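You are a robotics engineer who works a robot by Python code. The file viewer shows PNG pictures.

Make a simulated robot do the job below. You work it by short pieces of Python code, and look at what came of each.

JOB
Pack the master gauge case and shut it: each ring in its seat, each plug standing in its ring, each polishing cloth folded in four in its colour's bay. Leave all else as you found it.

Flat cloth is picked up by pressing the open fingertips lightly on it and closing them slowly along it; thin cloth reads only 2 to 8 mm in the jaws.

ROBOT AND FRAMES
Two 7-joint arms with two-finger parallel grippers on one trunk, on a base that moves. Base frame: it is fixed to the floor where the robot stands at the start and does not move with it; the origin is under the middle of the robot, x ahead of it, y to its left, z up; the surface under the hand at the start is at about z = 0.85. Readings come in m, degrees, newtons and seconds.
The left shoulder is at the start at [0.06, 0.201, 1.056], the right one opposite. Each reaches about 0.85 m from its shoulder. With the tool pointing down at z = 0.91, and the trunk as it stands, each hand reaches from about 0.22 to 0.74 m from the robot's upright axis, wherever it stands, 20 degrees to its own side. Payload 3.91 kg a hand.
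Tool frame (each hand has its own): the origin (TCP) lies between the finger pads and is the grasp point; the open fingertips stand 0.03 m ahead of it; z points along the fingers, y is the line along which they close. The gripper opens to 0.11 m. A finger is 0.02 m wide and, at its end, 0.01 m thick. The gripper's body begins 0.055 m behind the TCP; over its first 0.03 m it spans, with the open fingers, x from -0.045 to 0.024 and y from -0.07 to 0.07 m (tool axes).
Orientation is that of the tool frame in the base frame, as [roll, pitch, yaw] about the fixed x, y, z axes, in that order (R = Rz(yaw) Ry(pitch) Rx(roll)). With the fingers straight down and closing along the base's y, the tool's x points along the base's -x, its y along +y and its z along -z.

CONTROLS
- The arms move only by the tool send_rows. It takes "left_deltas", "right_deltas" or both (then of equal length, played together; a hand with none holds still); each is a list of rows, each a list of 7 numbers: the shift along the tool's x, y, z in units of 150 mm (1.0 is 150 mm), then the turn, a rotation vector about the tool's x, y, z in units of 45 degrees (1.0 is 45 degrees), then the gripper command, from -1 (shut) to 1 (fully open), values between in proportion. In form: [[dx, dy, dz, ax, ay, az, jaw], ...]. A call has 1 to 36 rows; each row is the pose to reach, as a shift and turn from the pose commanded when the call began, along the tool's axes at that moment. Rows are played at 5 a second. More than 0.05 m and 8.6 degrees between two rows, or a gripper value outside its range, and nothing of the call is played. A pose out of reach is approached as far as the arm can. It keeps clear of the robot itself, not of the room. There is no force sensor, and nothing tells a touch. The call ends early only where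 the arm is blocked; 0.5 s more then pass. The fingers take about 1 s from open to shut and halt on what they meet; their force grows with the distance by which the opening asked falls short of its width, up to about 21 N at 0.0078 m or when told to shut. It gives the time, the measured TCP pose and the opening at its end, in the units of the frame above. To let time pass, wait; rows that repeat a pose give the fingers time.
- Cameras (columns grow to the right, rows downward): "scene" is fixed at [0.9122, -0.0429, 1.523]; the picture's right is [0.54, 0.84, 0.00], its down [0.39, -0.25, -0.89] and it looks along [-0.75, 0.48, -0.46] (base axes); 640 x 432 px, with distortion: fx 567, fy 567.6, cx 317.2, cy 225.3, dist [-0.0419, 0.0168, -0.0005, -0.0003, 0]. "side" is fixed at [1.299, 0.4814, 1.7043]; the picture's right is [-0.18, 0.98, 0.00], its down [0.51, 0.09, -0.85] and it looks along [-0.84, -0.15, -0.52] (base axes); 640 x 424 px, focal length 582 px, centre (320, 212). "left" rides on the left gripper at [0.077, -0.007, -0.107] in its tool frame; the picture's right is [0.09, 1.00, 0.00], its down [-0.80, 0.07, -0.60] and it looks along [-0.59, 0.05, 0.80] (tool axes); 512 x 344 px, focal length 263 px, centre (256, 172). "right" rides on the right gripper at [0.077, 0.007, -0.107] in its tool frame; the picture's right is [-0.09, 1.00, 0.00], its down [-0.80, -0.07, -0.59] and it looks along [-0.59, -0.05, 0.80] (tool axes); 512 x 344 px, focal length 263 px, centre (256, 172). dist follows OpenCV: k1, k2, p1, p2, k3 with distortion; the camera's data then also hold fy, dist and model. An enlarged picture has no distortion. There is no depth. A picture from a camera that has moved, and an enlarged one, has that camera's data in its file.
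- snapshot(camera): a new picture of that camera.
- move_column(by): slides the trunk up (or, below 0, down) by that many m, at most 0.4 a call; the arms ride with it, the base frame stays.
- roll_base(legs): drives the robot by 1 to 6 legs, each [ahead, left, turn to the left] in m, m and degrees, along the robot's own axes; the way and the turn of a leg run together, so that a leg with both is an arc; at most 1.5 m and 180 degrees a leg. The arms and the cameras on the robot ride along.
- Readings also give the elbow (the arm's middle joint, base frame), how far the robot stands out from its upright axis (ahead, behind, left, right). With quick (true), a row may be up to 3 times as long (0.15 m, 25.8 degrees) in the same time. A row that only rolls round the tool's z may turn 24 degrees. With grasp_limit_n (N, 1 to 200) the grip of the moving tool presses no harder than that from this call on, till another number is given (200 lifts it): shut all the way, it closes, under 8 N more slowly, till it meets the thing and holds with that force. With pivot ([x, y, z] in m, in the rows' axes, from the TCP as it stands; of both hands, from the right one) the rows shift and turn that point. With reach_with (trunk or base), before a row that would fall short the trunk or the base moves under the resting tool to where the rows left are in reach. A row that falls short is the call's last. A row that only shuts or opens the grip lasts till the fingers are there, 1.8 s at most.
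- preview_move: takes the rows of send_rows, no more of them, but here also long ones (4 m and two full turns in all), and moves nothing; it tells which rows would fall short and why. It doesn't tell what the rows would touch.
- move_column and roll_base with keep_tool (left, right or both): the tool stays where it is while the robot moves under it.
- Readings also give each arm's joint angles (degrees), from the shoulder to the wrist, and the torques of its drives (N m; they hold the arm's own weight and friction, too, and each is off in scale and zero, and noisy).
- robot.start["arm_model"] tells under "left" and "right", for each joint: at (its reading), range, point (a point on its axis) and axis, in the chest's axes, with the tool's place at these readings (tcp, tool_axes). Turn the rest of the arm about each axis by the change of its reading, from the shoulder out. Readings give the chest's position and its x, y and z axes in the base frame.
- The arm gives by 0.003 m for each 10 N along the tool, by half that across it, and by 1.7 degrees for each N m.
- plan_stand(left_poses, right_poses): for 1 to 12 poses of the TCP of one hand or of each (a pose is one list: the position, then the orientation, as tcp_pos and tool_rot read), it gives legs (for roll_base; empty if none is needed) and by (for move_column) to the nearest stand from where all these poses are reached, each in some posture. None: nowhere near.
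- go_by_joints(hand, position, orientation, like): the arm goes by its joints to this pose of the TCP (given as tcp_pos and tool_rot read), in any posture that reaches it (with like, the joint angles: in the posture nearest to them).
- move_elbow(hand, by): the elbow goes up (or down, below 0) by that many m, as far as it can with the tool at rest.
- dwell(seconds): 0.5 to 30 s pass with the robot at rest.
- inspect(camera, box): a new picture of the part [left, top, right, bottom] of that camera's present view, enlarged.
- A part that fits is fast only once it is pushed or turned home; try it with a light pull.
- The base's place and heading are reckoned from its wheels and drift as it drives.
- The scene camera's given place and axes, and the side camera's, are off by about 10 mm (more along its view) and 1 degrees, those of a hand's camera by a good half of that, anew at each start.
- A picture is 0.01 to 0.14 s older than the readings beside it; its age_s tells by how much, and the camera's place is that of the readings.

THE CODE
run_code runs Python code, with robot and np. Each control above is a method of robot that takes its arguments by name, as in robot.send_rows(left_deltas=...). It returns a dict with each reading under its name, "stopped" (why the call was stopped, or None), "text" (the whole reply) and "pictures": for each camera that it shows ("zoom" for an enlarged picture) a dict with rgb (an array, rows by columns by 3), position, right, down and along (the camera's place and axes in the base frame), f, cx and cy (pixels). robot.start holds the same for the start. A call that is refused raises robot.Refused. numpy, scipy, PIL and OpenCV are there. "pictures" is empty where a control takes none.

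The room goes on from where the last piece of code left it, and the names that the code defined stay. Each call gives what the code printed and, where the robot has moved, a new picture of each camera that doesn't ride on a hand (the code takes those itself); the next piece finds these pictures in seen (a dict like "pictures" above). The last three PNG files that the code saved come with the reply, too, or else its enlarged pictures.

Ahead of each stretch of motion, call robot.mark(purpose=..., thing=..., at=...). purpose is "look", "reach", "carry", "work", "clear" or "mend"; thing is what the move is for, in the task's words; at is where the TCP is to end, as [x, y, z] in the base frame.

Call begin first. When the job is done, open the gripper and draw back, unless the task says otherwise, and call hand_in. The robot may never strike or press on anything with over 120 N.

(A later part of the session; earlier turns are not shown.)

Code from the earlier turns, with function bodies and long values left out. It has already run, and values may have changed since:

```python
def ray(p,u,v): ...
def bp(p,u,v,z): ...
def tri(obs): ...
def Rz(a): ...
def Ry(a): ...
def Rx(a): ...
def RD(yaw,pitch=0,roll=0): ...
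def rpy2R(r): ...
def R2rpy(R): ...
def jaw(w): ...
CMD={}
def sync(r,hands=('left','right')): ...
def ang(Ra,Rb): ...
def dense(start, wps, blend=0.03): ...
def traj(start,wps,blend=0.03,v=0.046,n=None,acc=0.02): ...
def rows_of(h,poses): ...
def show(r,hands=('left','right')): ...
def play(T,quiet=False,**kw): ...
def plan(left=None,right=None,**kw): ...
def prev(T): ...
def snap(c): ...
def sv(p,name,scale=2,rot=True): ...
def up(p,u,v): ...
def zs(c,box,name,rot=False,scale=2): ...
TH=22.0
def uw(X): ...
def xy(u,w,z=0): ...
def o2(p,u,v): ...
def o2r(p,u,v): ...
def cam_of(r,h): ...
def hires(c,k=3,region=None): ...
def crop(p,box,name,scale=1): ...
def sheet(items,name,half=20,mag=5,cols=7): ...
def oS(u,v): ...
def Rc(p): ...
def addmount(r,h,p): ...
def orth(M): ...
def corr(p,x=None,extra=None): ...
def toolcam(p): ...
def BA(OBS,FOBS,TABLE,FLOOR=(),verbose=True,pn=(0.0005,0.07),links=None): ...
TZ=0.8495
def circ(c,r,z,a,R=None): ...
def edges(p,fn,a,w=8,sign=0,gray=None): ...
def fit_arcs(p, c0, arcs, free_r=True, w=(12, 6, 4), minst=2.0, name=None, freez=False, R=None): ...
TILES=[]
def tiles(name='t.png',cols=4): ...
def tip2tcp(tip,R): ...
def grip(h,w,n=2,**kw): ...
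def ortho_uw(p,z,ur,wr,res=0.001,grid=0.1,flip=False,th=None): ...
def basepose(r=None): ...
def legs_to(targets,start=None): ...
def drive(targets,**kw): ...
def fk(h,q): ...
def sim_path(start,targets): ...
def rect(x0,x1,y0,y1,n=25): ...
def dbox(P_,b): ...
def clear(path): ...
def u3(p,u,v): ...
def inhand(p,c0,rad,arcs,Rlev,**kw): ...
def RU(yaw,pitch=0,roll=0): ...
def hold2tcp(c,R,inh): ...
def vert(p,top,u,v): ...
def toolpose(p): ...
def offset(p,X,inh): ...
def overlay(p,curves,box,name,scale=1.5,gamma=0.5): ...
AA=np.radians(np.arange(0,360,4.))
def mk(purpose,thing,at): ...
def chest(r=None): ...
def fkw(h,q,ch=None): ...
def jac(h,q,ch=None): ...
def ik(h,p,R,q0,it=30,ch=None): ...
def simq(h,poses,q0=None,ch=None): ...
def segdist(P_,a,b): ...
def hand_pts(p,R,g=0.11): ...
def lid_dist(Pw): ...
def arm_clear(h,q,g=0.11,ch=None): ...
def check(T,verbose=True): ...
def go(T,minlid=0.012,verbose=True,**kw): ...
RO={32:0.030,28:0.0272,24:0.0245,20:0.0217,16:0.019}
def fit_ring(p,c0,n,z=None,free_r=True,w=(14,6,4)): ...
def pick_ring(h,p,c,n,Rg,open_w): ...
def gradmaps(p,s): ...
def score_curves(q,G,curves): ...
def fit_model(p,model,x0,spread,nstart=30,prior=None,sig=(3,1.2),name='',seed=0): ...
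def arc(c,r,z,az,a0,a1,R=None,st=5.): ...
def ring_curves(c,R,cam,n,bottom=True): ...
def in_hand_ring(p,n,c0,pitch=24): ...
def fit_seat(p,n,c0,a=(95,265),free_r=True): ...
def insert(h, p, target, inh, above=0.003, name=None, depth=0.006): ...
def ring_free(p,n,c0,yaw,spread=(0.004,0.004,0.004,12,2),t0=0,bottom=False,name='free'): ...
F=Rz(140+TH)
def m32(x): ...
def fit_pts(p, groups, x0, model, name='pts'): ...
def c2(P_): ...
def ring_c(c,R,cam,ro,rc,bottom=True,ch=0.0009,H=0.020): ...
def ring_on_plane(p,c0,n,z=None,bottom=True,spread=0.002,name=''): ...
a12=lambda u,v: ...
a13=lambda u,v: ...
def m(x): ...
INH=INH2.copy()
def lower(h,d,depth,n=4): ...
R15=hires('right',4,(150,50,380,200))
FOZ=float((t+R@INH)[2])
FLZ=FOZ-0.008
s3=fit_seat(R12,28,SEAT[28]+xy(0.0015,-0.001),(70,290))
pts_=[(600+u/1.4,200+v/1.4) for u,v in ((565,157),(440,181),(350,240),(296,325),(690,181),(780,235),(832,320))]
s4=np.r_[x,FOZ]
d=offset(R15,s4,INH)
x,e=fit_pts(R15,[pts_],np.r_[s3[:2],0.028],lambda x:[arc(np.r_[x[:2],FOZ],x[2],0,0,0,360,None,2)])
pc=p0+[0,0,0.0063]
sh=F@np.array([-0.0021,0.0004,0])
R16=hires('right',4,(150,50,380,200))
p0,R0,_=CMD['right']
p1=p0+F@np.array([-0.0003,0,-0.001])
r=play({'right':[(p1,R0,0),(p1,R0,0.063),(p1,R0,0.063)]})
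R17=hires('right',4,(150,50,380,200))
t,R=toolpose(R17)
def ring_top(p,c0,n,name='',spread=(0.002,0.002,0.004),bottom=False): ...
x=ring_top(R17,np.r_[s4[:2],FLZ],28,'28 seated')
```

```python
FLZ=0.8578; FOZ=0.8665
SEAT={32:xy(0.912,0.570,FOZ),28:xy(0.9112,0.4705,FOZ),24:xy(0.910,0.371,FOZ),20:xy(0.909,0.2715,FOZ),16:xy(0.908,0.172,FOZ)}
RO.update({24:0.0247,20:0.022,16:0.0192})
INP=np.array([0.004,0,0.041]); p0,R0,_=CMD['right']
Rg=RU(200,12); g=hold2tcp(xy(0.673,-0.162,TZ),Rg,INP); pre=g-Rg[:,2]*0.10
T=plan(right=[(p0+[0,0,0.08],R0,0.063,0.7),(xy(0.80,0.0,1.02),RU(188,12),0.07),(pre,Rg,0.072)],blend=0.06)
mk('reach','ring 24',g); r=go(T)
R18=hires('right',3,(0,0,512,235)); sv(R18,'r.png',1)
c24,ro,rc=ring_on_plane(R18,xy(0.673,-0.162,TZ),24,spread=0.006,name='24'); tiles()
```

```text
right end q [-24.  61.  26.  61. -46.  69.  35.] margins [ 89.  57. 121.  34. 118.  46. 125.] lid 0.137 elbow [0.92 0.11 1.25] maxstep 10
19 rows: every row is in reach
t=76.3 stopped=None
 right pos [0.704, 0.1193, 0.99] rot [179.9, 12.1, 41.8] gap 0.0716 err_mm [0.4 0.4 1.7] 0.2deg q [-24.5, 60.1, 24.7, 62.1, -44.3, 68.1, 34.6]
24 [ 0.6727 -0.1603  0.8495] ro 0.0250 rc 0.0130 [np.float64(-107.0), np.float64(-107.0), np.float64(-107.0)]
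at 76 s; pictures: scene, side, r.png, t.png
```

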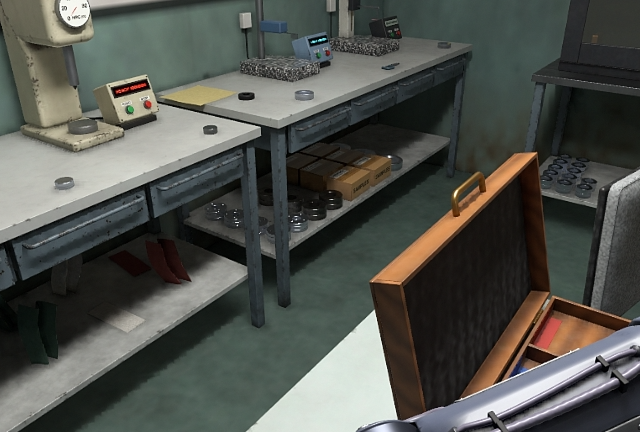

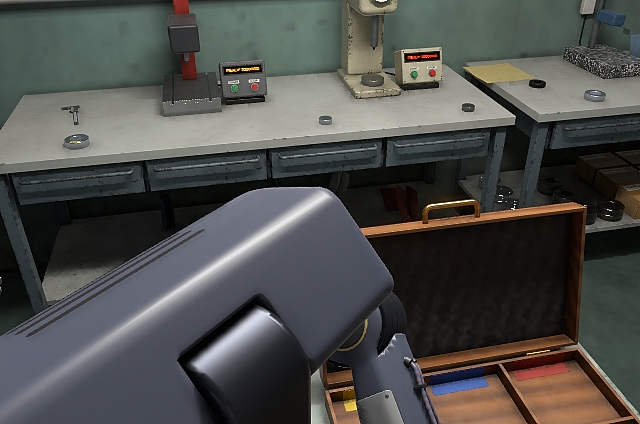

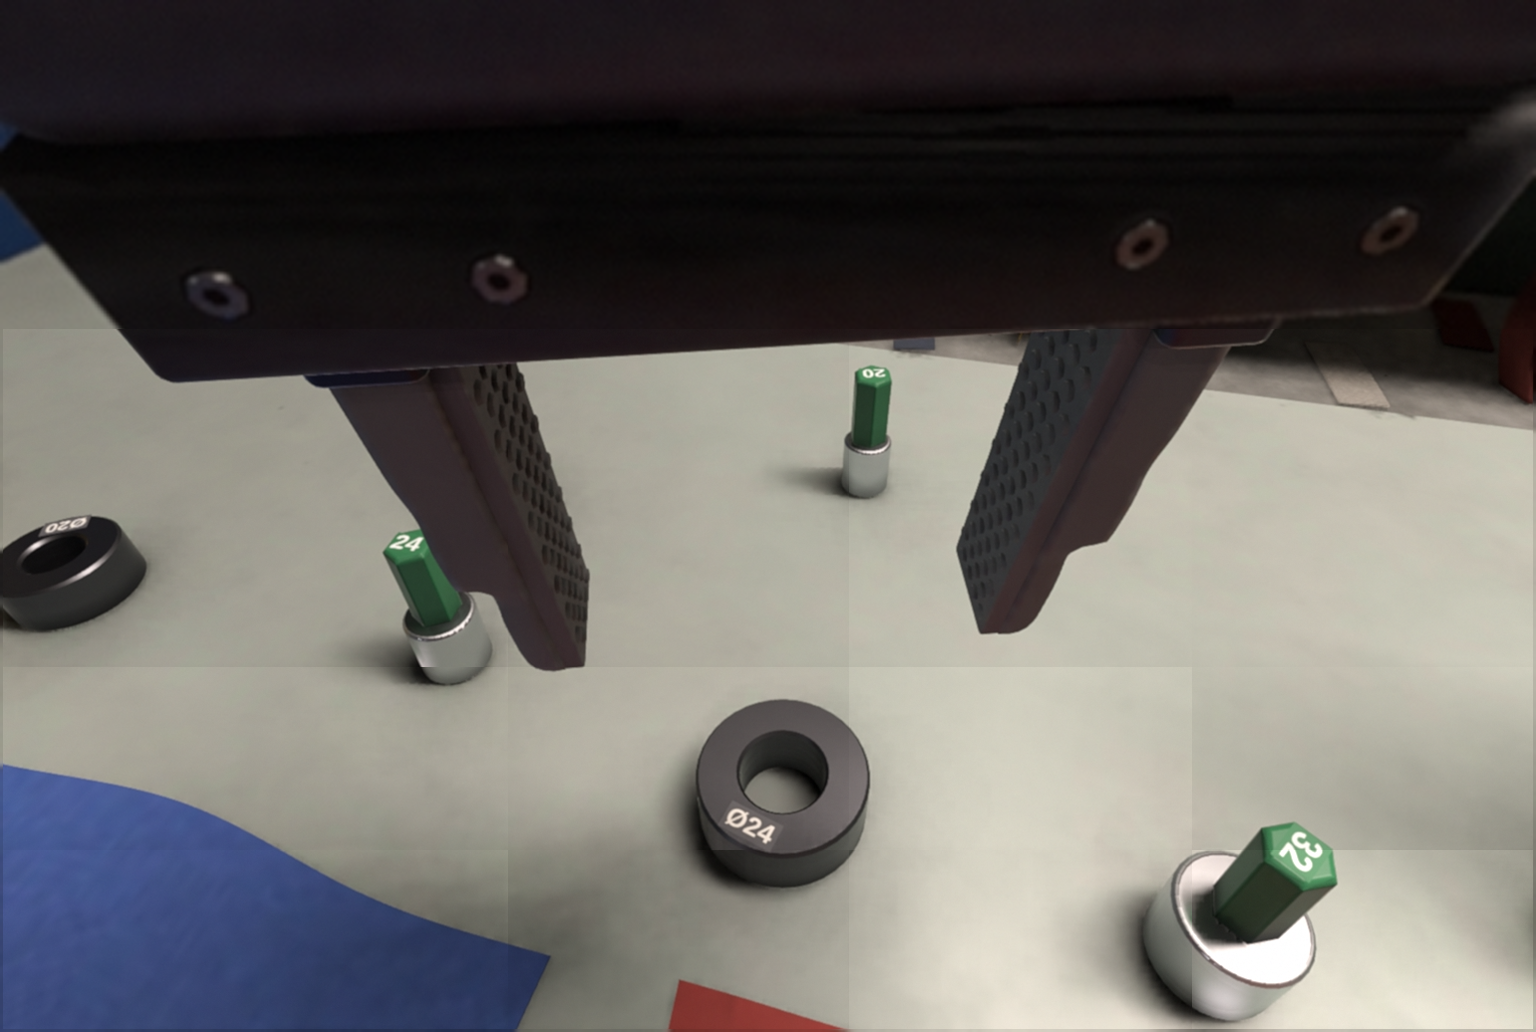

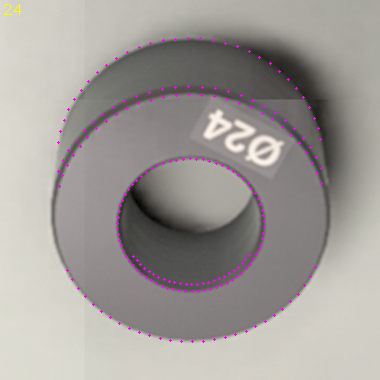

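```python
RO.update({32:0.030,28:0.0273,24:0.0246,20:0.0219,16:0.0192}); TZ=0.850
def pick_ring(h,c,n,Rg,open_w):
    g=hold2tcp(c,Rg,INP)+[0,0,0.0005]; mk('reach','ring %d'%n,g)
    go(plan(**{h:[(g-Rg[:,2]*0.035,Rg,open_w),(g,Rg,open_w-0.003,0.4)]}),verbose=False)
    r=grip(h,0.0,1); p=hires(h,4,(190,60,318,190))
    cc,ro,rc=ring_on_plane(p,c,n,name='gripped %d'%n,spread=0.003); t,R=toolpose(p); print('on plane',(R.T@(cc-t)).round(4))
    x=ring_top(p,cc,n,'by size',bottom=True); inh=R.T@(x-t); print('by size',inh.round(4),'tilt of hand',R2rpy(R).round(2))
    return g,inh,R,p
c24[2]=TZ
g,INH,Rp,Hp=pick_ring('right',c24,24,Rg,0.070); tiles()
```

```text
t=77.9 stopped=None
 right pos [0.687, 0.1052, 0.8911] rot [179.9, 12.2, 41.8] gap 0.0680 err_mm [-0.2 -1.3 -0.3] 0.3deg q [-22.3, 70.2, 22.2, 60.9, -48.5, 58.7, 36.0]
t=79.1 stopped=None
 right pos [0.6868, 0.1053, 0.8911] rot [179.9, 12.0, 41.8] gap 0.0498 err_mm [-0.4 -1.2 -0.3] 0.2deg q [-22.3, 70.3, 22.2, 60.7, -48.4, 59.0, 35.8]
gripped 24 [ 0.6734 -0.1607  0.85  ] ro 0.0248 rc 0.0132 [np.float64(-93.9), np.float64(-93.9), np.float64(-93.9)]
on plane [ 0.0046 -0.0001  0.0416]
by size bottom at [ 0.6741 -0.1605  0.8507] [np.float64(-88.2), np.float64(-88.2), np.float64(-88.2)]
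by size [0.0052 0.     0.0408] tilt of hand [179.99  11.96  41.79]
at 79 s; pictures: scene, side, t.png
```

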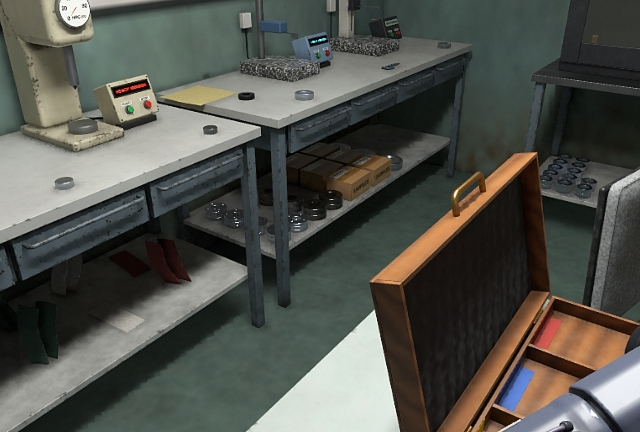

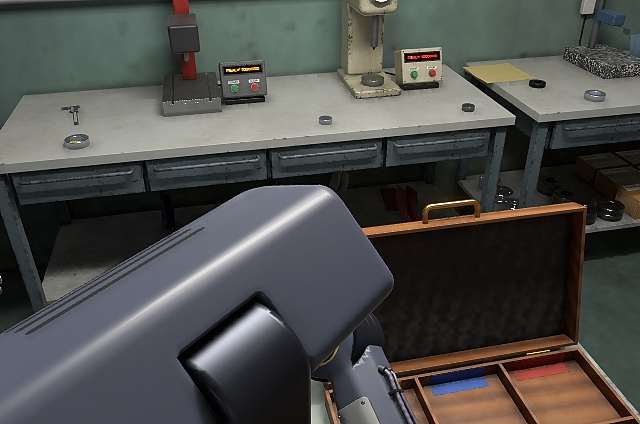

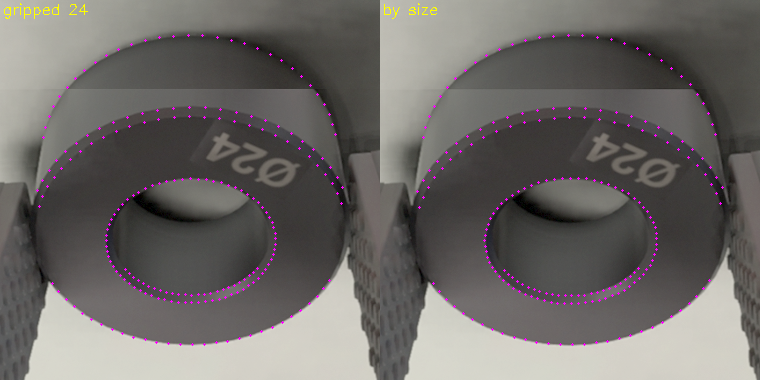

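```python
RO[24]=0.0248; INH=np.array([0.0047,0,0.0415])
q=corr(R18); c20=bp(q,1536-52,1032-553,TZ+0.02); c20[2]=TZ; print(uw(c20))
Rs=RU(145,12); hv=hold2tcp(SEAT[24]+[0,0,0.014],Rs,INH); g=CMD['right'][0]
RgL=RU(195,12); gL=hold2tcp(c20,RgL,INP); preL=gL-RgL[:,2]*0.11
T=plan(right=[(g+[0,0,0.03],Rg,0,0.6),(g+xy(0.04,0.01,0.10),Rg,0),(hv+[0,0,0.085],Rs,0),(hv,Rs,0,0.6)],left=[(xy(0.80,-0.42,1.16),RU(198,18),0.08),(preL,RgL,0.068)],blend=0.04)
mk('carry','ring 24',hv-[0,0,0.022]); r=go(T)
R19=hires('right',4,(130,20,390,190))
def fit_seat(p,n,c0,a=(110,250),spread=0.003):
    cam=corr(p)['position']; pp=dict(p); I=p['rgb'].astype(float); ch=np.clip((I[...,0]+4)/(I[...,2]+4)*90-60,0,255); pp['rgb']=np.repeat(ch[...,None],3,2).astype(np.uint8)
    def model(x):
        c=np.array([x[0],x[1],FOZ]); d=c-cam; return [arc(c,x[2],0,np.arctan2(d[1],d[0]),a[0],a[1],None,3)]
    r0=RO[n]+0.0009
    x,s=fit_model(pp,model,[c0[0],c0[1],r0],[spread,spread,0.0004],prior=lambda x:((x[2]-r0)/0.0005)**2*0.3,name='seat %d'%n,sig=(3,1.5)); TILES.pop()
    c=np.array([x[0],x[1],FOZ]); print('seat',n,uw(c),'r %.4f'%x[2],s[:3]); return c,x[2]
s,rs=fit_seat(R19,24,SEAT[24],(100,260)); t,R=toolpose(R19); F=Rz(145+TH); print(F.T@offset(R19,s,INH))
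overlay(R19,[(circ(s,rs,0,AA),(0,255,0)),(circ(t+R@INH,RO[24]-0.0009,0.02,AA),(255,0,255)),(circ(t+R@INH,RO[24],0.0009,AA),(255,0,0))],(600,120,1500,800),'a.png',1.4,0.6)
```

```text
[ 0.6522 -0.4509  0.85  ]
left end q [ 35.  34.  30.  75. -42.  63.  18.] margins [ 88.  59. 107.  62. 122.  27. 153.] lid 0.487 elbow [ 1.02 -0.44  1.28] maxstep 5
right end q [ 29.  10.  -2. 122. -35.  30.  28.] margins [100.  49. 122.  30. 116.  50. 122.] lid 0.117 elbow [1.15 0.3  1.36] maxstep 9
19 rows: every row is in reach
t=84.1 stopped=None
 left pos [0.7969, -0.1563, 0.9984] rot [-179.6, 12.0, 37.0] gap 0.0688 err_mm [ 1.4  0.9 -0.1] 0.4deg q [34.3, 33.7, 29.1, 75.0, -40.6, 62.8, 18.0]
 right pos [0.7093, 0.6845, 0.9217] rot [-180.0, 12.0, -13.1] gap 0.0488 err_mm [ 0.6  0.5 -0.4] 0.1deg q [27.2, 9.3, -4.5, 122.1, -33.9, 29.5, 27.3]
seat 24 [0.9086 0.3718 0.8665] r 0.0258 [np.float64(-28.8), np.float64(-28.8), np.float64(-28.8)]
[ 0.00109458  0.00151173 -0.01467884]
at 84 s; pictures: scene, side, a.png
```

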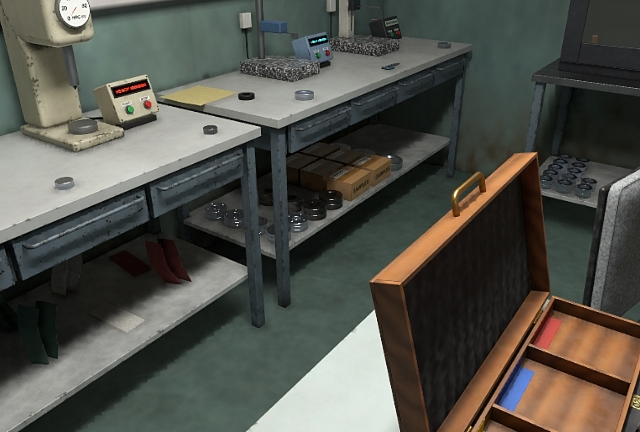

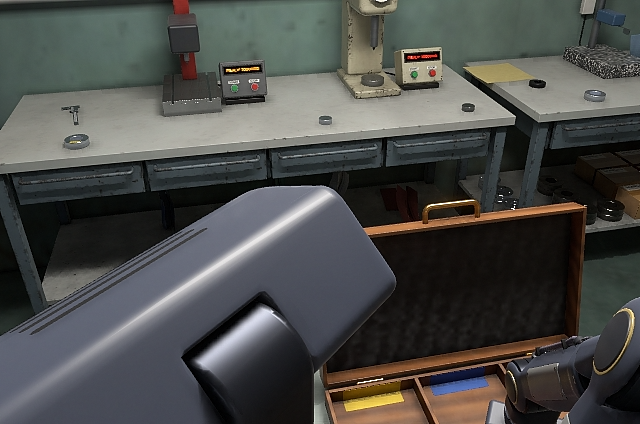

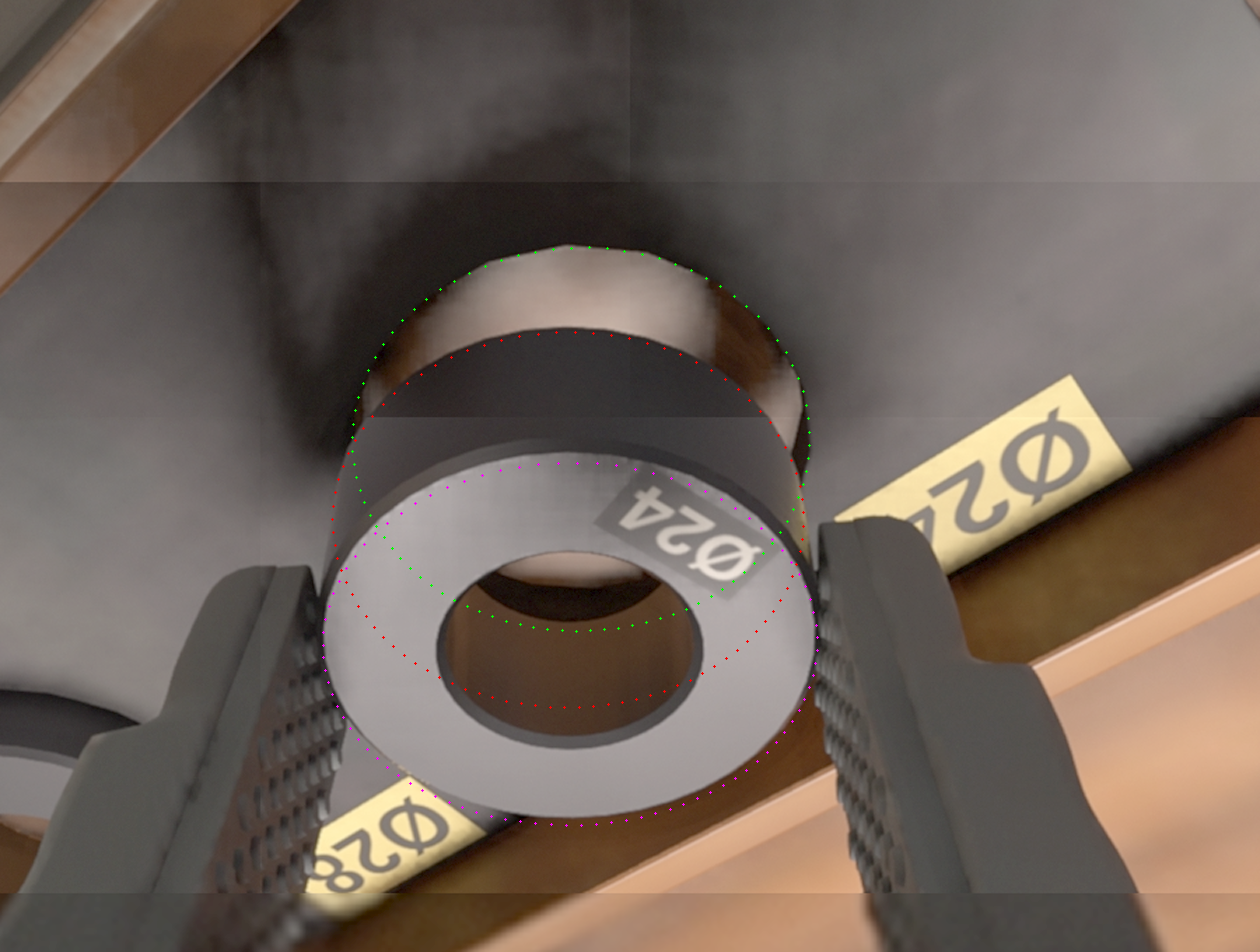

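```python
def held_ring(p,n,c0,pitch):
    q=toolcam(p); cam=corr(q)['position']; R0=RD(0,pitch).T
    def model(x):
        R=R0@Ry(x[3]); return ring_c(x[:3]-R[:,2]*0.015,R,cam,RO[n],n/2000+0.00125)
    x,s=fit_model(q,model,list(c0+R0[:,2]*0.015)+[0],[0.0015,0.0006,0.002,2],prior=lambda x:(x[1]/0.0007)**2*0.5+(x[3]/3)**2*0.5,name='held %d'%n,sig=(2.5,1.2),nstart=40)
    c=x[:3]-(R0@Ry(x[3]))[:,2]*0.015; print('in hand',c.round(4),'tilt %.1f'%x[3],s[:3]); return c,x[3]
i2,tl=held_ring(R19,24,INH+[0,0,0.001],12); print(F.T@offset(R19,s,i2)); tiles()
```

```text
in hand [ 0.0044 -0.0001  0.0435] tilt -0.7 [np.float64(-130.0), np.float64(-130.0), np.float64(-130.0)]
[ 0.00036685  0.00155921 -0.01280427]
at 84 s; pictures: t.png
```

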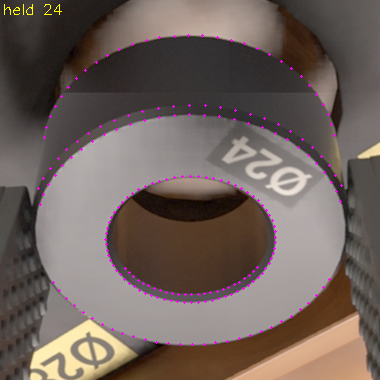

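```python
INH=i2; d=offset(R19,s,INH); SEAT[24]=s
r=lower('right',d,-0.002,3)
def seat_check(h,n,INH,yaw,a=(115,245)):
    p=hires(h,4,(190,50,318,136)); s,rs=fit_seat(p,n,SEAT[n],a,0.0012); t,R=toolpose(p); d=offset(p,s,INH); print('offset fwd,left,up',(Rz(yaw+TH).T@d*1000).round(1))
    overlay(p,[(circ(s,rs,0,AA),(0,255,0)),(circ(t+R@INH,RO[n],0.0009,AA),(255,0,0))],(760,200,1272,544),'a.png',2.4,0.5); return p,s,d
p,s,d=seat_check('right',24,INH,145)
```

```text
t=85.7 stopped=None
 right pos [0.7068, 0.6818, 0.9125] rot [-180.0, 12.0, -13.1] gap 0.0488 err_mm [-1.2 -0.7  1.2] 0.1deg q [26.8, 11.3, -5.2, 122.4, -35.6, 27.5, 29.2]
seat 24 [0.9092 0.3706 0.8665] r 0.0256 [np.float64(-28.6), np.float64(-28.6), np.float64(-28.6)]
offset fwd,left,up [-1.4 -0.9 -1.4]
at 86 s; pictures: scene, side, a.png
```

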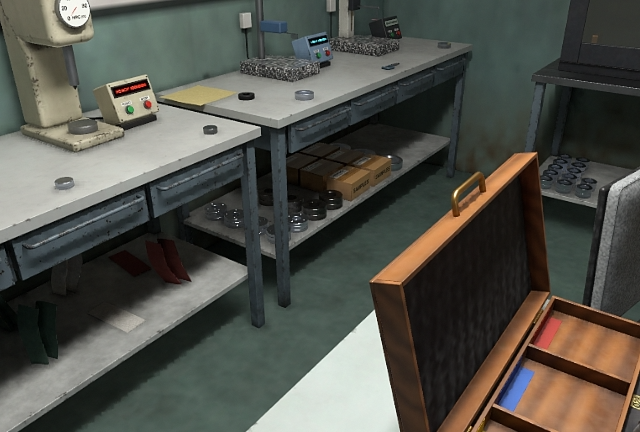

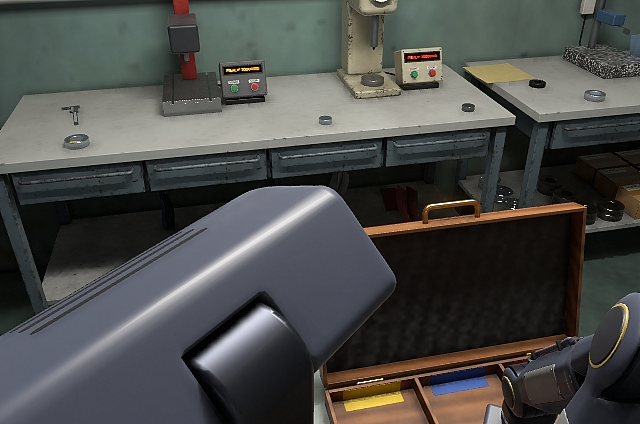

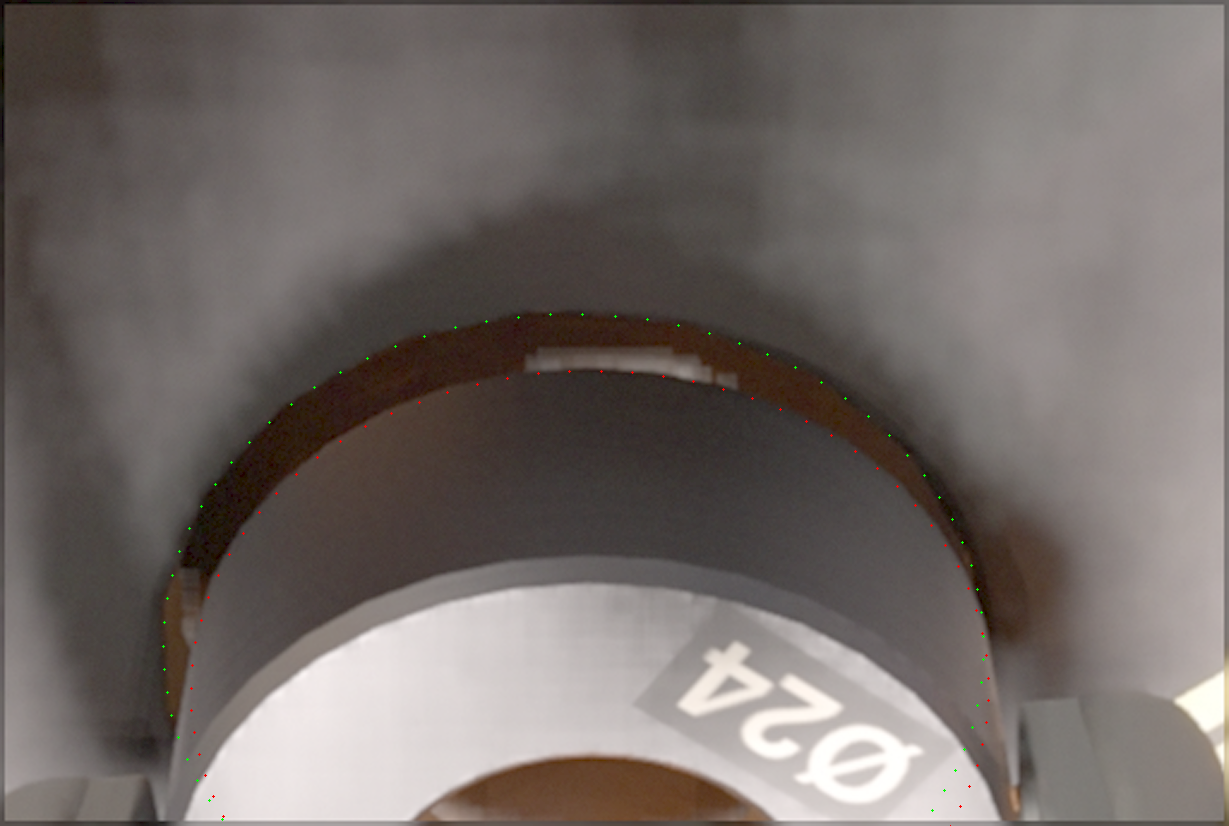

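```python
def nudge_in(h,d,dz=0.003,up=0.0005):
    p0,R,gw=CMD[h]; sh=np.array([d[0],d[1],0])
    return play({h:[(p0+sh+[0,0,z],R,gw) for z in (up,0,-dz*0.5,-dz)]})
SEAT[24]=s
r=nudge_in('right',d,0.0032); print(r['right_joint torques'])
p,s_,d=seat_check('right',24,INH,145)
```

```text
t=86.7 stopped=None
 right pos [0.7096, 0.684, 0.9088] rot [-180.0, 12.0, -13.1] gap 0.0488 err_mm [0.  1.  0.7] 0.1deg q [27.0, 11.5, -5.5, 122.7, -35.8, 26.8, 29.2]
[-2.3, -8.15, 2.18, -3.88, -0.01, -0.43, -0.03]
seat 24 [0.9109 0.3704 0.8665] r 0.0254 [np.float64(-24.2), np.float64(-24.2), np.float64(-24.2)]
offset fwd,left,up [ 0.2 -0.2  1.4]
at 87 s; pictures: scene, side, a.png
```

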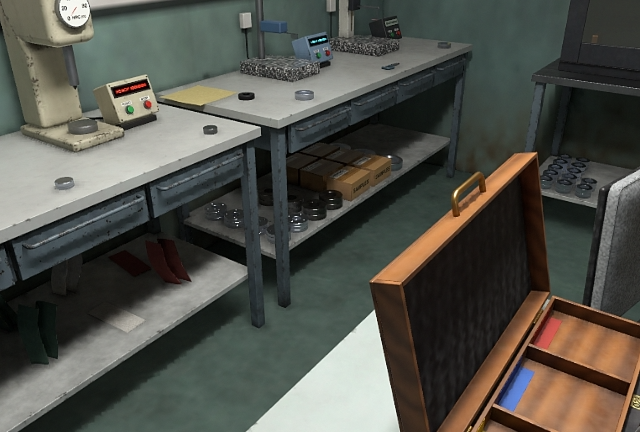

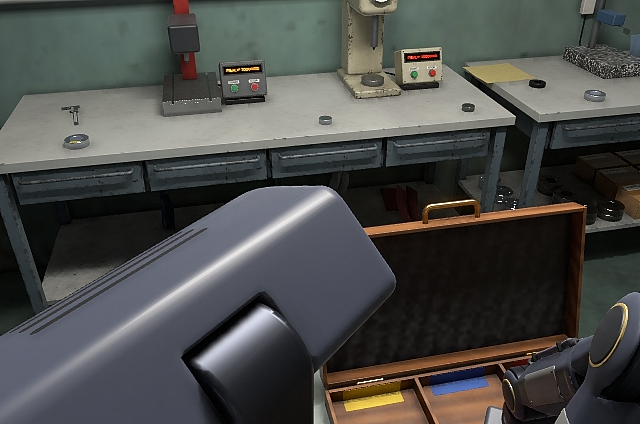

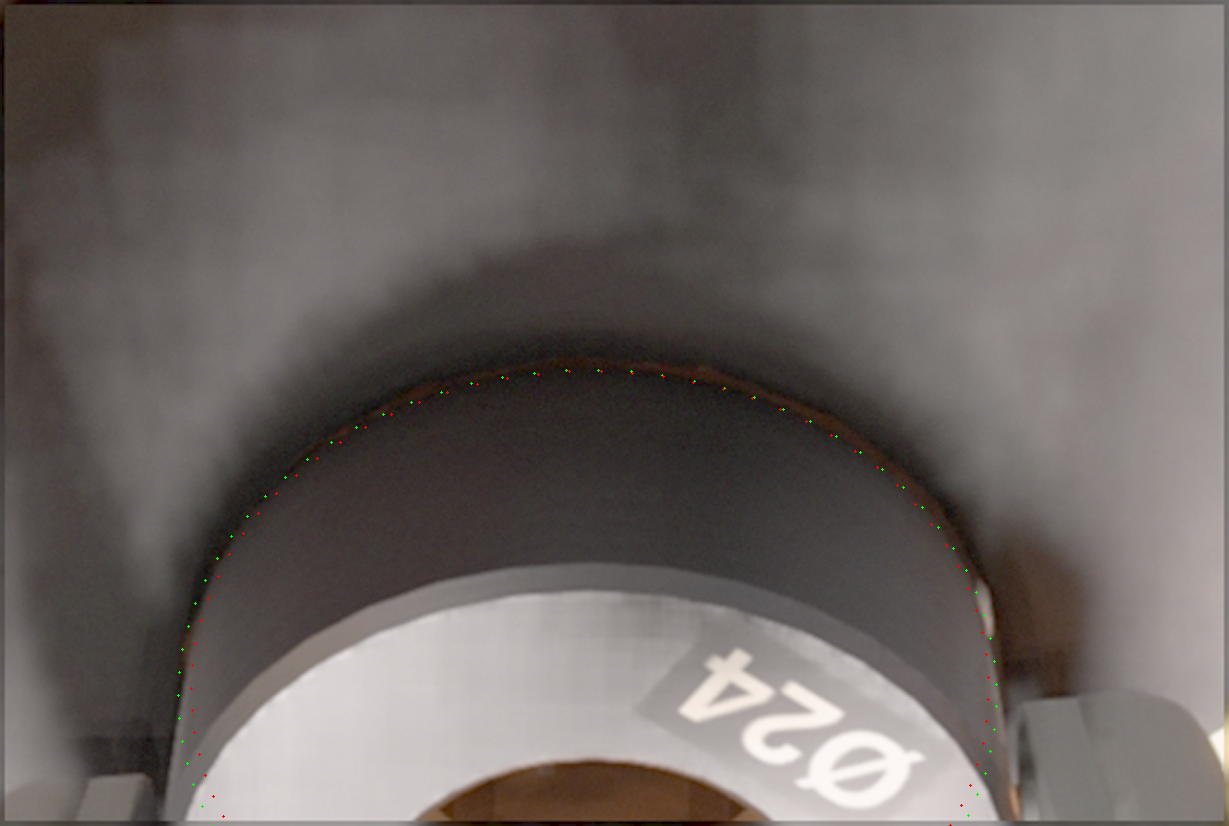

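```python
def down(h,dz,n=2,sh=(0,0,0)):
    p0,R,gw=CMD[h]; return play({h:[(p0+np.array(sh)+[0,0,-dz*f],R,gw) for f in np.arange(1,n+1)/n]})
r=down('right',0.0035); print(r['right_joint torques'])
p=hires('right',4,(190,60,318,190)); i3,tl=held_ring(p,24,INH,12); print(F.T@offset(p,SEAT[24],i3)); tiles()
```

```text
t=87.4 stopped=None
 right pos [0.7082, 0.6831, 0.9068] rot [180.0, 12.3, -12.8] gap 0.0483 err_mm [-1.4  0.1  2.2] 0.4deg q [27.0, 12.1, -5.8, 122.9, -36.5, 25.9, 29.7]
[-2.33, -7.09, 1.37, -1.55, 0.17, 0.34, 0.03]
in hand [ 0.0058 -0.0002  0.0446] tilt 9.1 [np.float64(-73.4), np.float64(-73.4), np.float64(-73.4)]
[0.00197366 0.00023506 0.00521915]
at 87 s; pictures: scene, side, t.png
```

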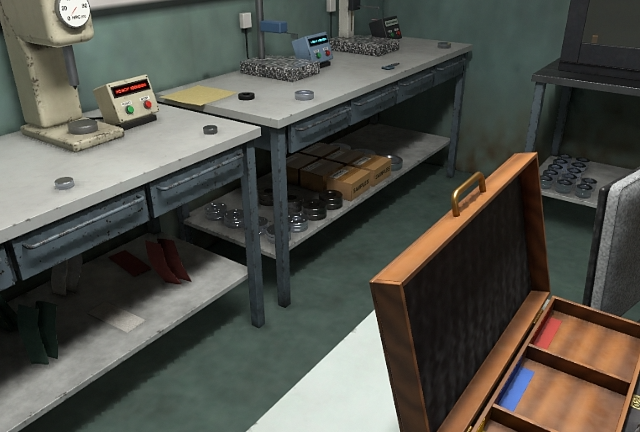

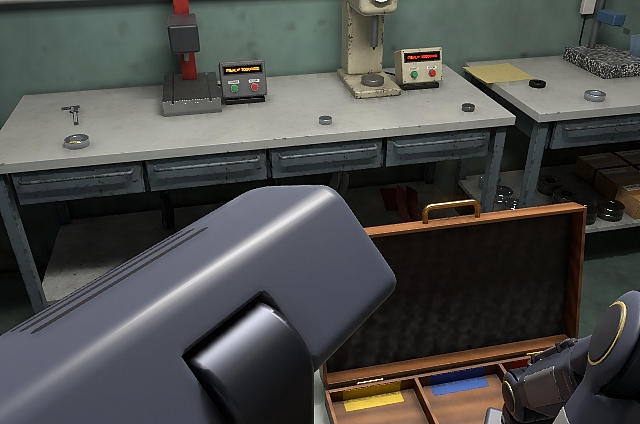

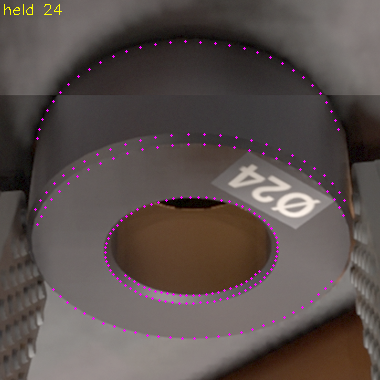

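```python
p0,R0,gw=CMD['right']; f_=F[:,0]
mk('mend','ring 24',p0+f_*0.0015-[0,0,0.003])
r=play({'right':[(p0+f_*0.001+[0,0,0.001],R0,0),(p0+f_*0.0022+[0,0,0.001],R0,0),(p0+f_*0.0022-[0,0,0.0005],R0,0),(p0+f_*0.0018-[0,0,0.002],R0,0),(p0+f_*0.0014-[0,0,0.0035],R0,0)]}); print(r['right_joint torques'])
p=hires('right',4,(190,60,318,190))
def held_ring(p,n,c0,pitch,t0=0,ts=2):
    q=toolcam(p); cam=corr(q)['position']; R0=RD(0,pitch).T
    def model(x):
        R=R0@Ry(x[3]); return ring_c(x[:3]-R[:,2]*0.015,R,cam,RO[n],n/2000+0.00125,bottom=ts<3)
    x,s=fit_model(q,model,list(c0+R0[:,2]*0.015)+[t0],[0.0015,0.0006,0.002,ts],prior=lambda x:(x[1]/0.0007)**2*0.5,name='held %d'%n,sig=(2.5,1.2),nstart=50)
    c=x[:3]-(R0@Ry(x[3]))[:,2]*0.015; print('in hand',c.round(4),'tilt %.1f'%x[3],s[:3]); return c,x[3]
i3,tl=held_ring(p,24,INH,12,4,6); print(F.T@offset(p,SEAT[24],i3)); tiles()
```

```text
t=88.6 stopped=None
 right pos [0.7078, 0.6832, 0.9063] rot [-179.9, 12.2, -12.9] gap 0.0483 err_mm [-0.4 -0.2  5.2] 0.2deg q [26.9, 12.4, -5.9, 122.6, -36.6, 25.9, 29.9]
[-2.31, -4.72, 1.29, -1.0, 0.18, -0.15, 0.01]
in hand [ 0.0064 -0.0002  0.0441] tilt 10.4 [np.float64(-66.4), np.float64(-66.4), np.float64(-66.4)]
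[0.00227032 0.00023313 0.00526137]
at 89 s; pictures: scene, side, t.png
```

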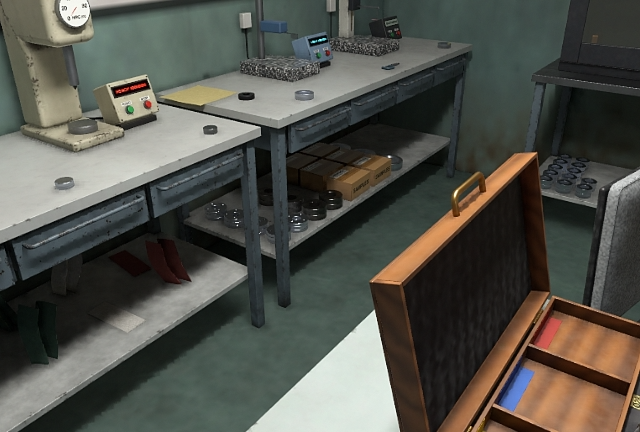

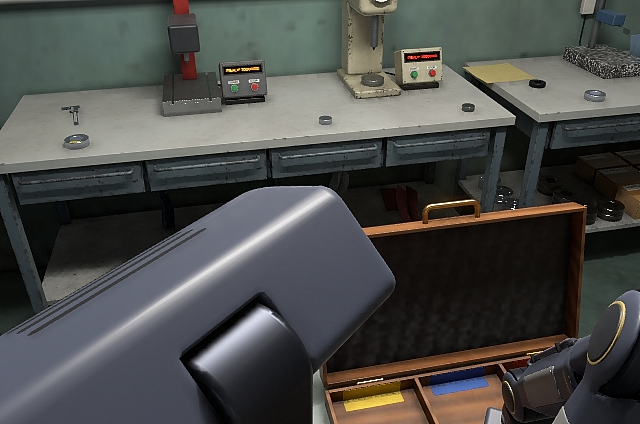

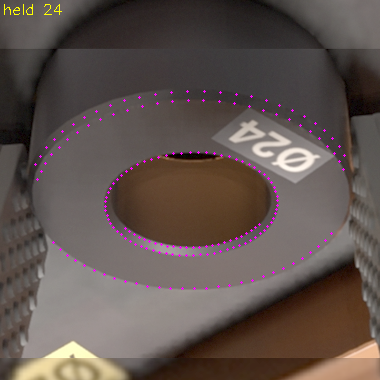

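```python
S_=xy(0.9089,0.3712,0.8662); p0,R0,_=CMD['right']; t,R=toolpose(p); c0=t+R@i3; print(F.T@(c0-S_))
def rp(c,pitch,inh,yaw): R=RU(yaw,pitch); return (hold2tcp(c,R,inh),R,0)
seq=[(p0+[0,0,0.0055],R0,0),rp(c0+f_*0.001+[0,0,0.003],15.5,i3,145),rp(S_+f_*0.0003+[0,0,0.0004],19.2,i3,145),rp(S_+f_*0.0013+[0,0,0.0002],19.2,i3,145),rp(S_+f_*0.0013-[0,0,0.002],20,i3,145),rp(S_+f_*0.0008-[0,0,0.0042],21.5,i3,145)]
r=play({'right':seq}); print(r['right_joint torques'])
p=hires('right',4,(190,60,318,190)); i4,tl=held_ring(p,24,i3,21.5,0,4); print(F.T@offset(p,S_,i4)); tiles()
```

```text
[-0.00285147  0.00012165 -0.00496137]
t=90.3 stopped=None
 right pos [0.7114, 0.6826, 0.9059] rot [180.0, 21.5, -13.0] gap 0.0482 err_mm [-1.4  0.2  0.6] 0.0deg q [18.2, 10.0, -15.8, 130.0, -61.4, 14.2, 54.4]
[-2.34, -7.34, 2.24, -3.37, -0.01, -0.44, -0.05]
in hand [ 0.0072 -0.0002  0.0424] tilt 0.8 [np.float64(-87.6), np.float64(-87.6), np.float64(-87.6)]
[ 1.19880359e-05 -7.18397898e-04  1.78402840e-03]
at 90 s; pictures: scene, side, t.png
```

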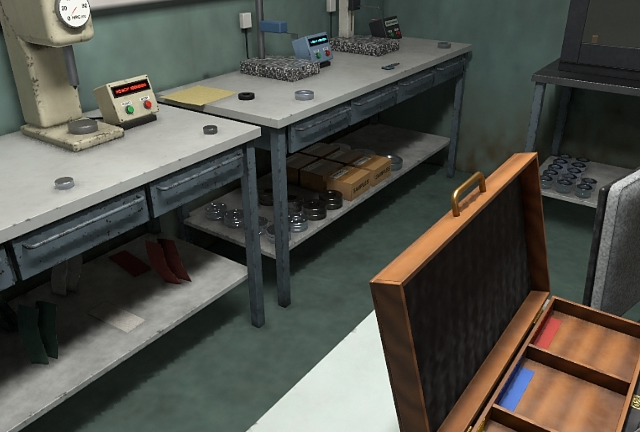

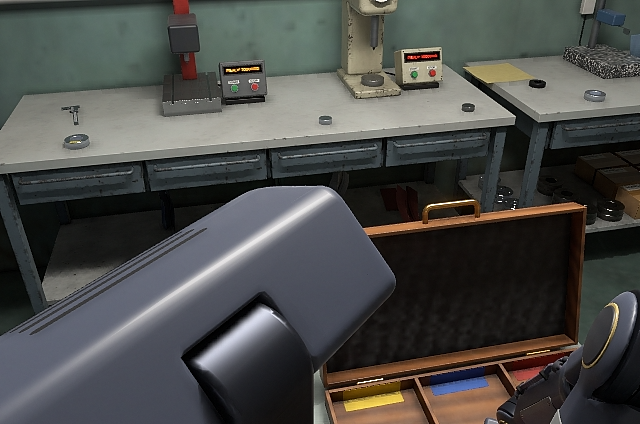

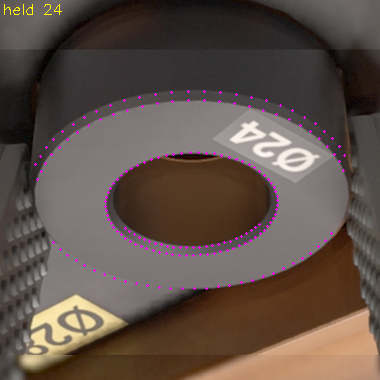

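```python
mk('carry','ring 24',CMD['right'][0]-[0,0,0.005])
r=down('right',0.005,3); print(r['right_joint torques'])
p=hires('right',4,(190,60,318,190)); i5,tl=held_ring(p,24,i4,21.5,2,5); print(F.T@offset(p,S_,i5)); tiles()
```

```text
t=91.2 stopped=None
 right pos [0.7126, 0.6825, 0.9009] rot [180.0, 21.4, -13.0] gap 0.0482 err_mm [-0.2  0.1  0.6] 0.1deg q [17.5, 11.1, -17.1, 130.2, -64.0, 13.1, 57.0]
[-3.12, -7.3, 1.59, -3.13, -0.14, -0.58, 0.01]
in hand [ 0.0073 -0.0002  0.0424] tilt 1.0 [np.float64(-85.8), np.float64(-85.8), np.float64(-85.8)]
[-0.00028402  0.0007961   0.00685505]
at 91 s; pictures: scene, side, t.png
```

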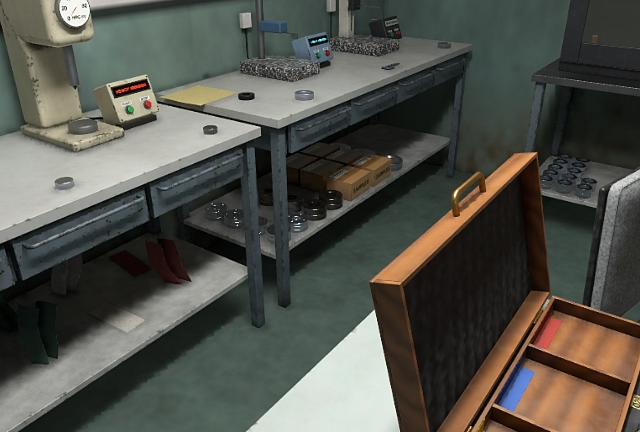

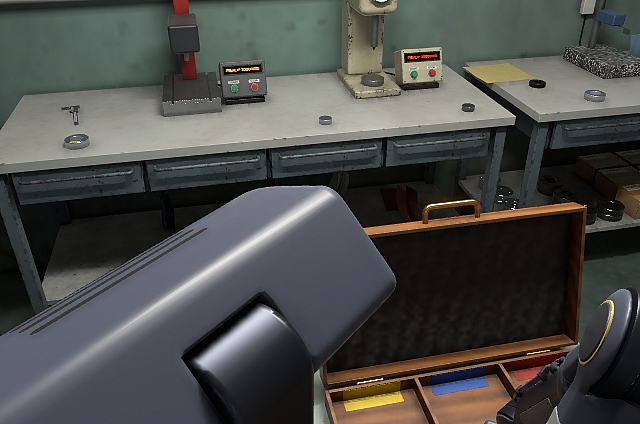

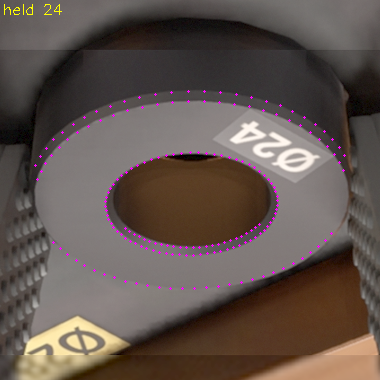

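```python
p0,R0,_=CMD['right']; p1=p0-[0,0,0.001]
mk('clear','ring 24',p1+[0,0,0.08])
r=play({'right':[(p1,R0,0),(p1,R0,0.058),(p1,R0,0.058)]})
p=hires('right',4,(190,60,318,190)); x=ring_top(p,np.r_[S_[:2],FLZ],24,'24 seated'); RINGPOS={32:xy(0.912,0.570,FLZ),28:xy(0.9115,0.4705,FLZ),24:x}
L7=hires('left',3,(0,0,512,235)); sv(L7,'l.png',1)
RO[20]=0.0222
c20,ro,rc=ring_on_plane(L7,c20,20,spread=0.008,name='20'); tiles()
```

```text
t=92.3 stopped=None
 right pos [0.7119, 0.6832, 0.9005] rot [-179.9, 21.4, -13.0] gap 0.0581 err_mm [-0.9  0.8  1.2] 0.1deg q [17.2, 11.4, -17.3, 130.1, -64.4, 13.0, 57.5]
24 seated bottom at [0.9095 0.3707 0.8573] [np.float64(-92.2), np.float64(-92.2), np.float64(-92.2)]
20 [ 0.651  -0.4476  0.85  ] ro 0.0219 rc 0.0110 [np.float64(-104.2), np.float64(-104.2), np.float64(-104.2)]
at 92 s; pictures: scene, side, l.png, t.png
```

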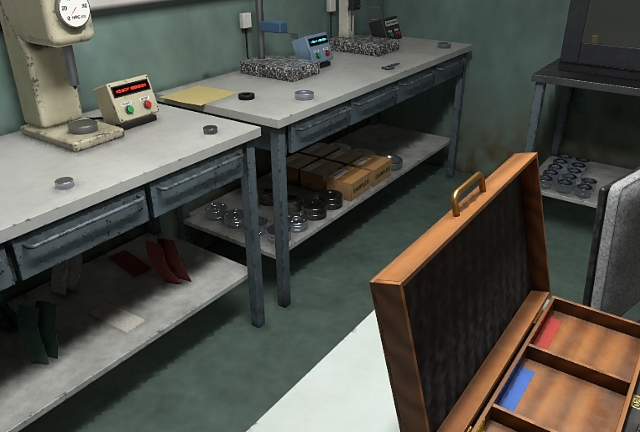

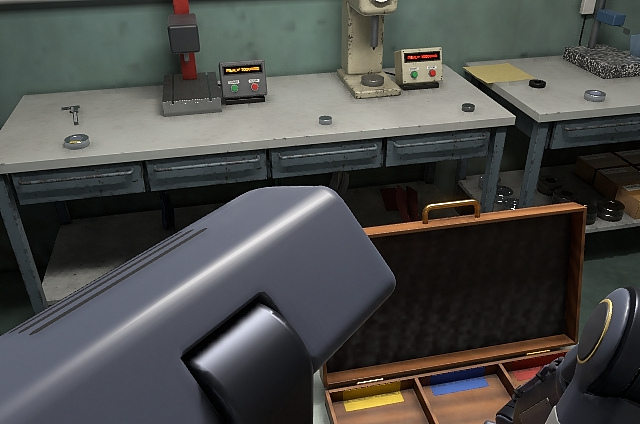

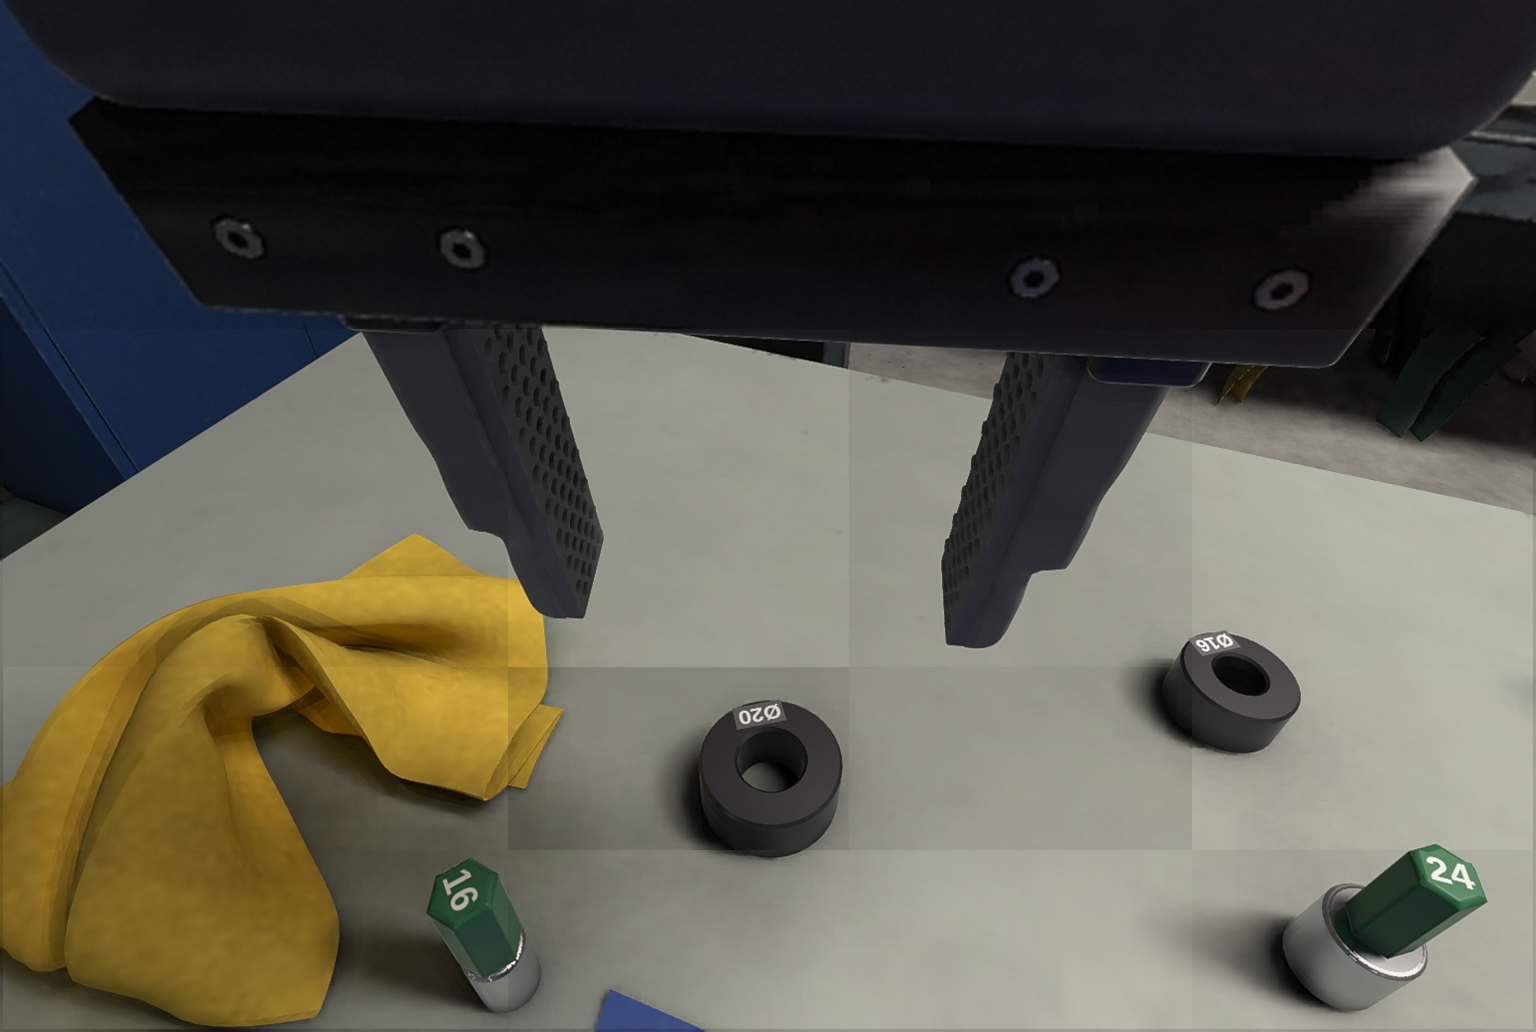

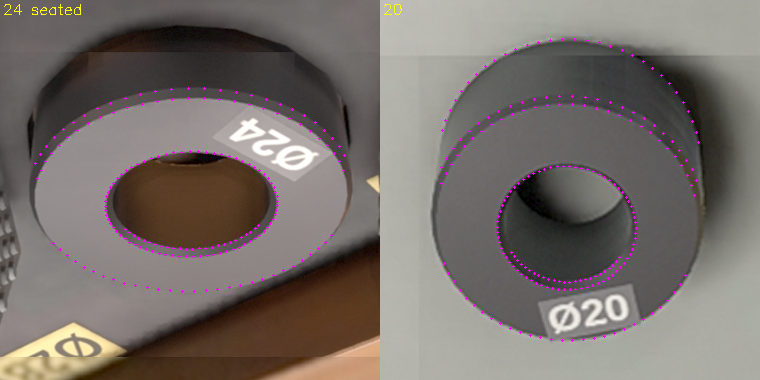

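```python
RO[20]=0.022; FLZ=0.8575; FOZ=0.866
g=hold2tcp(c20,RgL,INP)+[0,0,0.0005]; p0,R0,_=CMD['right']
park=xy(0.90,0.56,1.06)
T={'right':traj(CMD['right'],[(p0+[0,0,0.08],R0,0.058,0.7),(park,RU(150,12),0.05)],blend=0.04),'left':traj(CMD['left'],[(g-RgL[:,2]*0.035,RgL,0.064),(g,RgL,0.061,0.4)],n=10)}
mk('reach','ring 20',g); r=go(T)
r=grip('left',0.0,2); p=hires('left',4,(190,60,318,190))
cc,ro,rc=ring_on_plane(p,c20,20,name='gripped 20',spread=0.003); t,R=toolpose(p); INH=R.T@(cc-t); print(INH); tiles()
```

```text
right end q [ 34.  13. -17.  78.  -5.  62. -22.] margins [ 95.  83. 130.  22. 104.  53. 119.] lid 0.202 elbow [1.13 0.31 1.35] maxstep 14
left end q [ 34.  46.  25.  73. -46.  52.  21.] margins [ 95.  72. 118.  71. 118.  52. 151.] lid 0.484 elbow [ 0.98 -0.45  1.23] maxstep 2
10 rows: every row is in reach
t=94.6 stopped=None
 right pos [0.6253, 0.8564, 1.0631] rot [179.9, 11.9, -8.0] gap 0.0503 err_mm [0.6 0.  3.1] 0.1deg q [33.8, 13.5, -17.5, 77.7, -4.2, 62.8, -22.1]
 left pos [0.7757, -0.1686, 0.8911] rot [-179.9, 11.8, 37.1] gap 0.0620 err_mm [ 0.7 -0.3 -0.3] 0.2deg q [34.3, 46.0, 25.2, 73.4, -46.7, 52.6, 21.1]
t=95.8 stopped=None
 left pos [0.7764, -0.168, 0.8903] rot [180.0, 11.7, 37.1] gap 0.0426 err_mm [ 1.4  0.3 -1.1] 0.3deg q [34.3, 45.9, 25.1, 73.6, -46.6, 52.5, 21.2]
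gripped 20 [ 0.6535 -0.4457  0.85  ] ro 0.0216 rc 0.0111 [np.float64(-96.3), np.float64(-96.3), np.float64(-96.3)]
[ 0.0062963  -0.00011315  0.03919635]
at 96 s; pictures: scene, side, t.png
```

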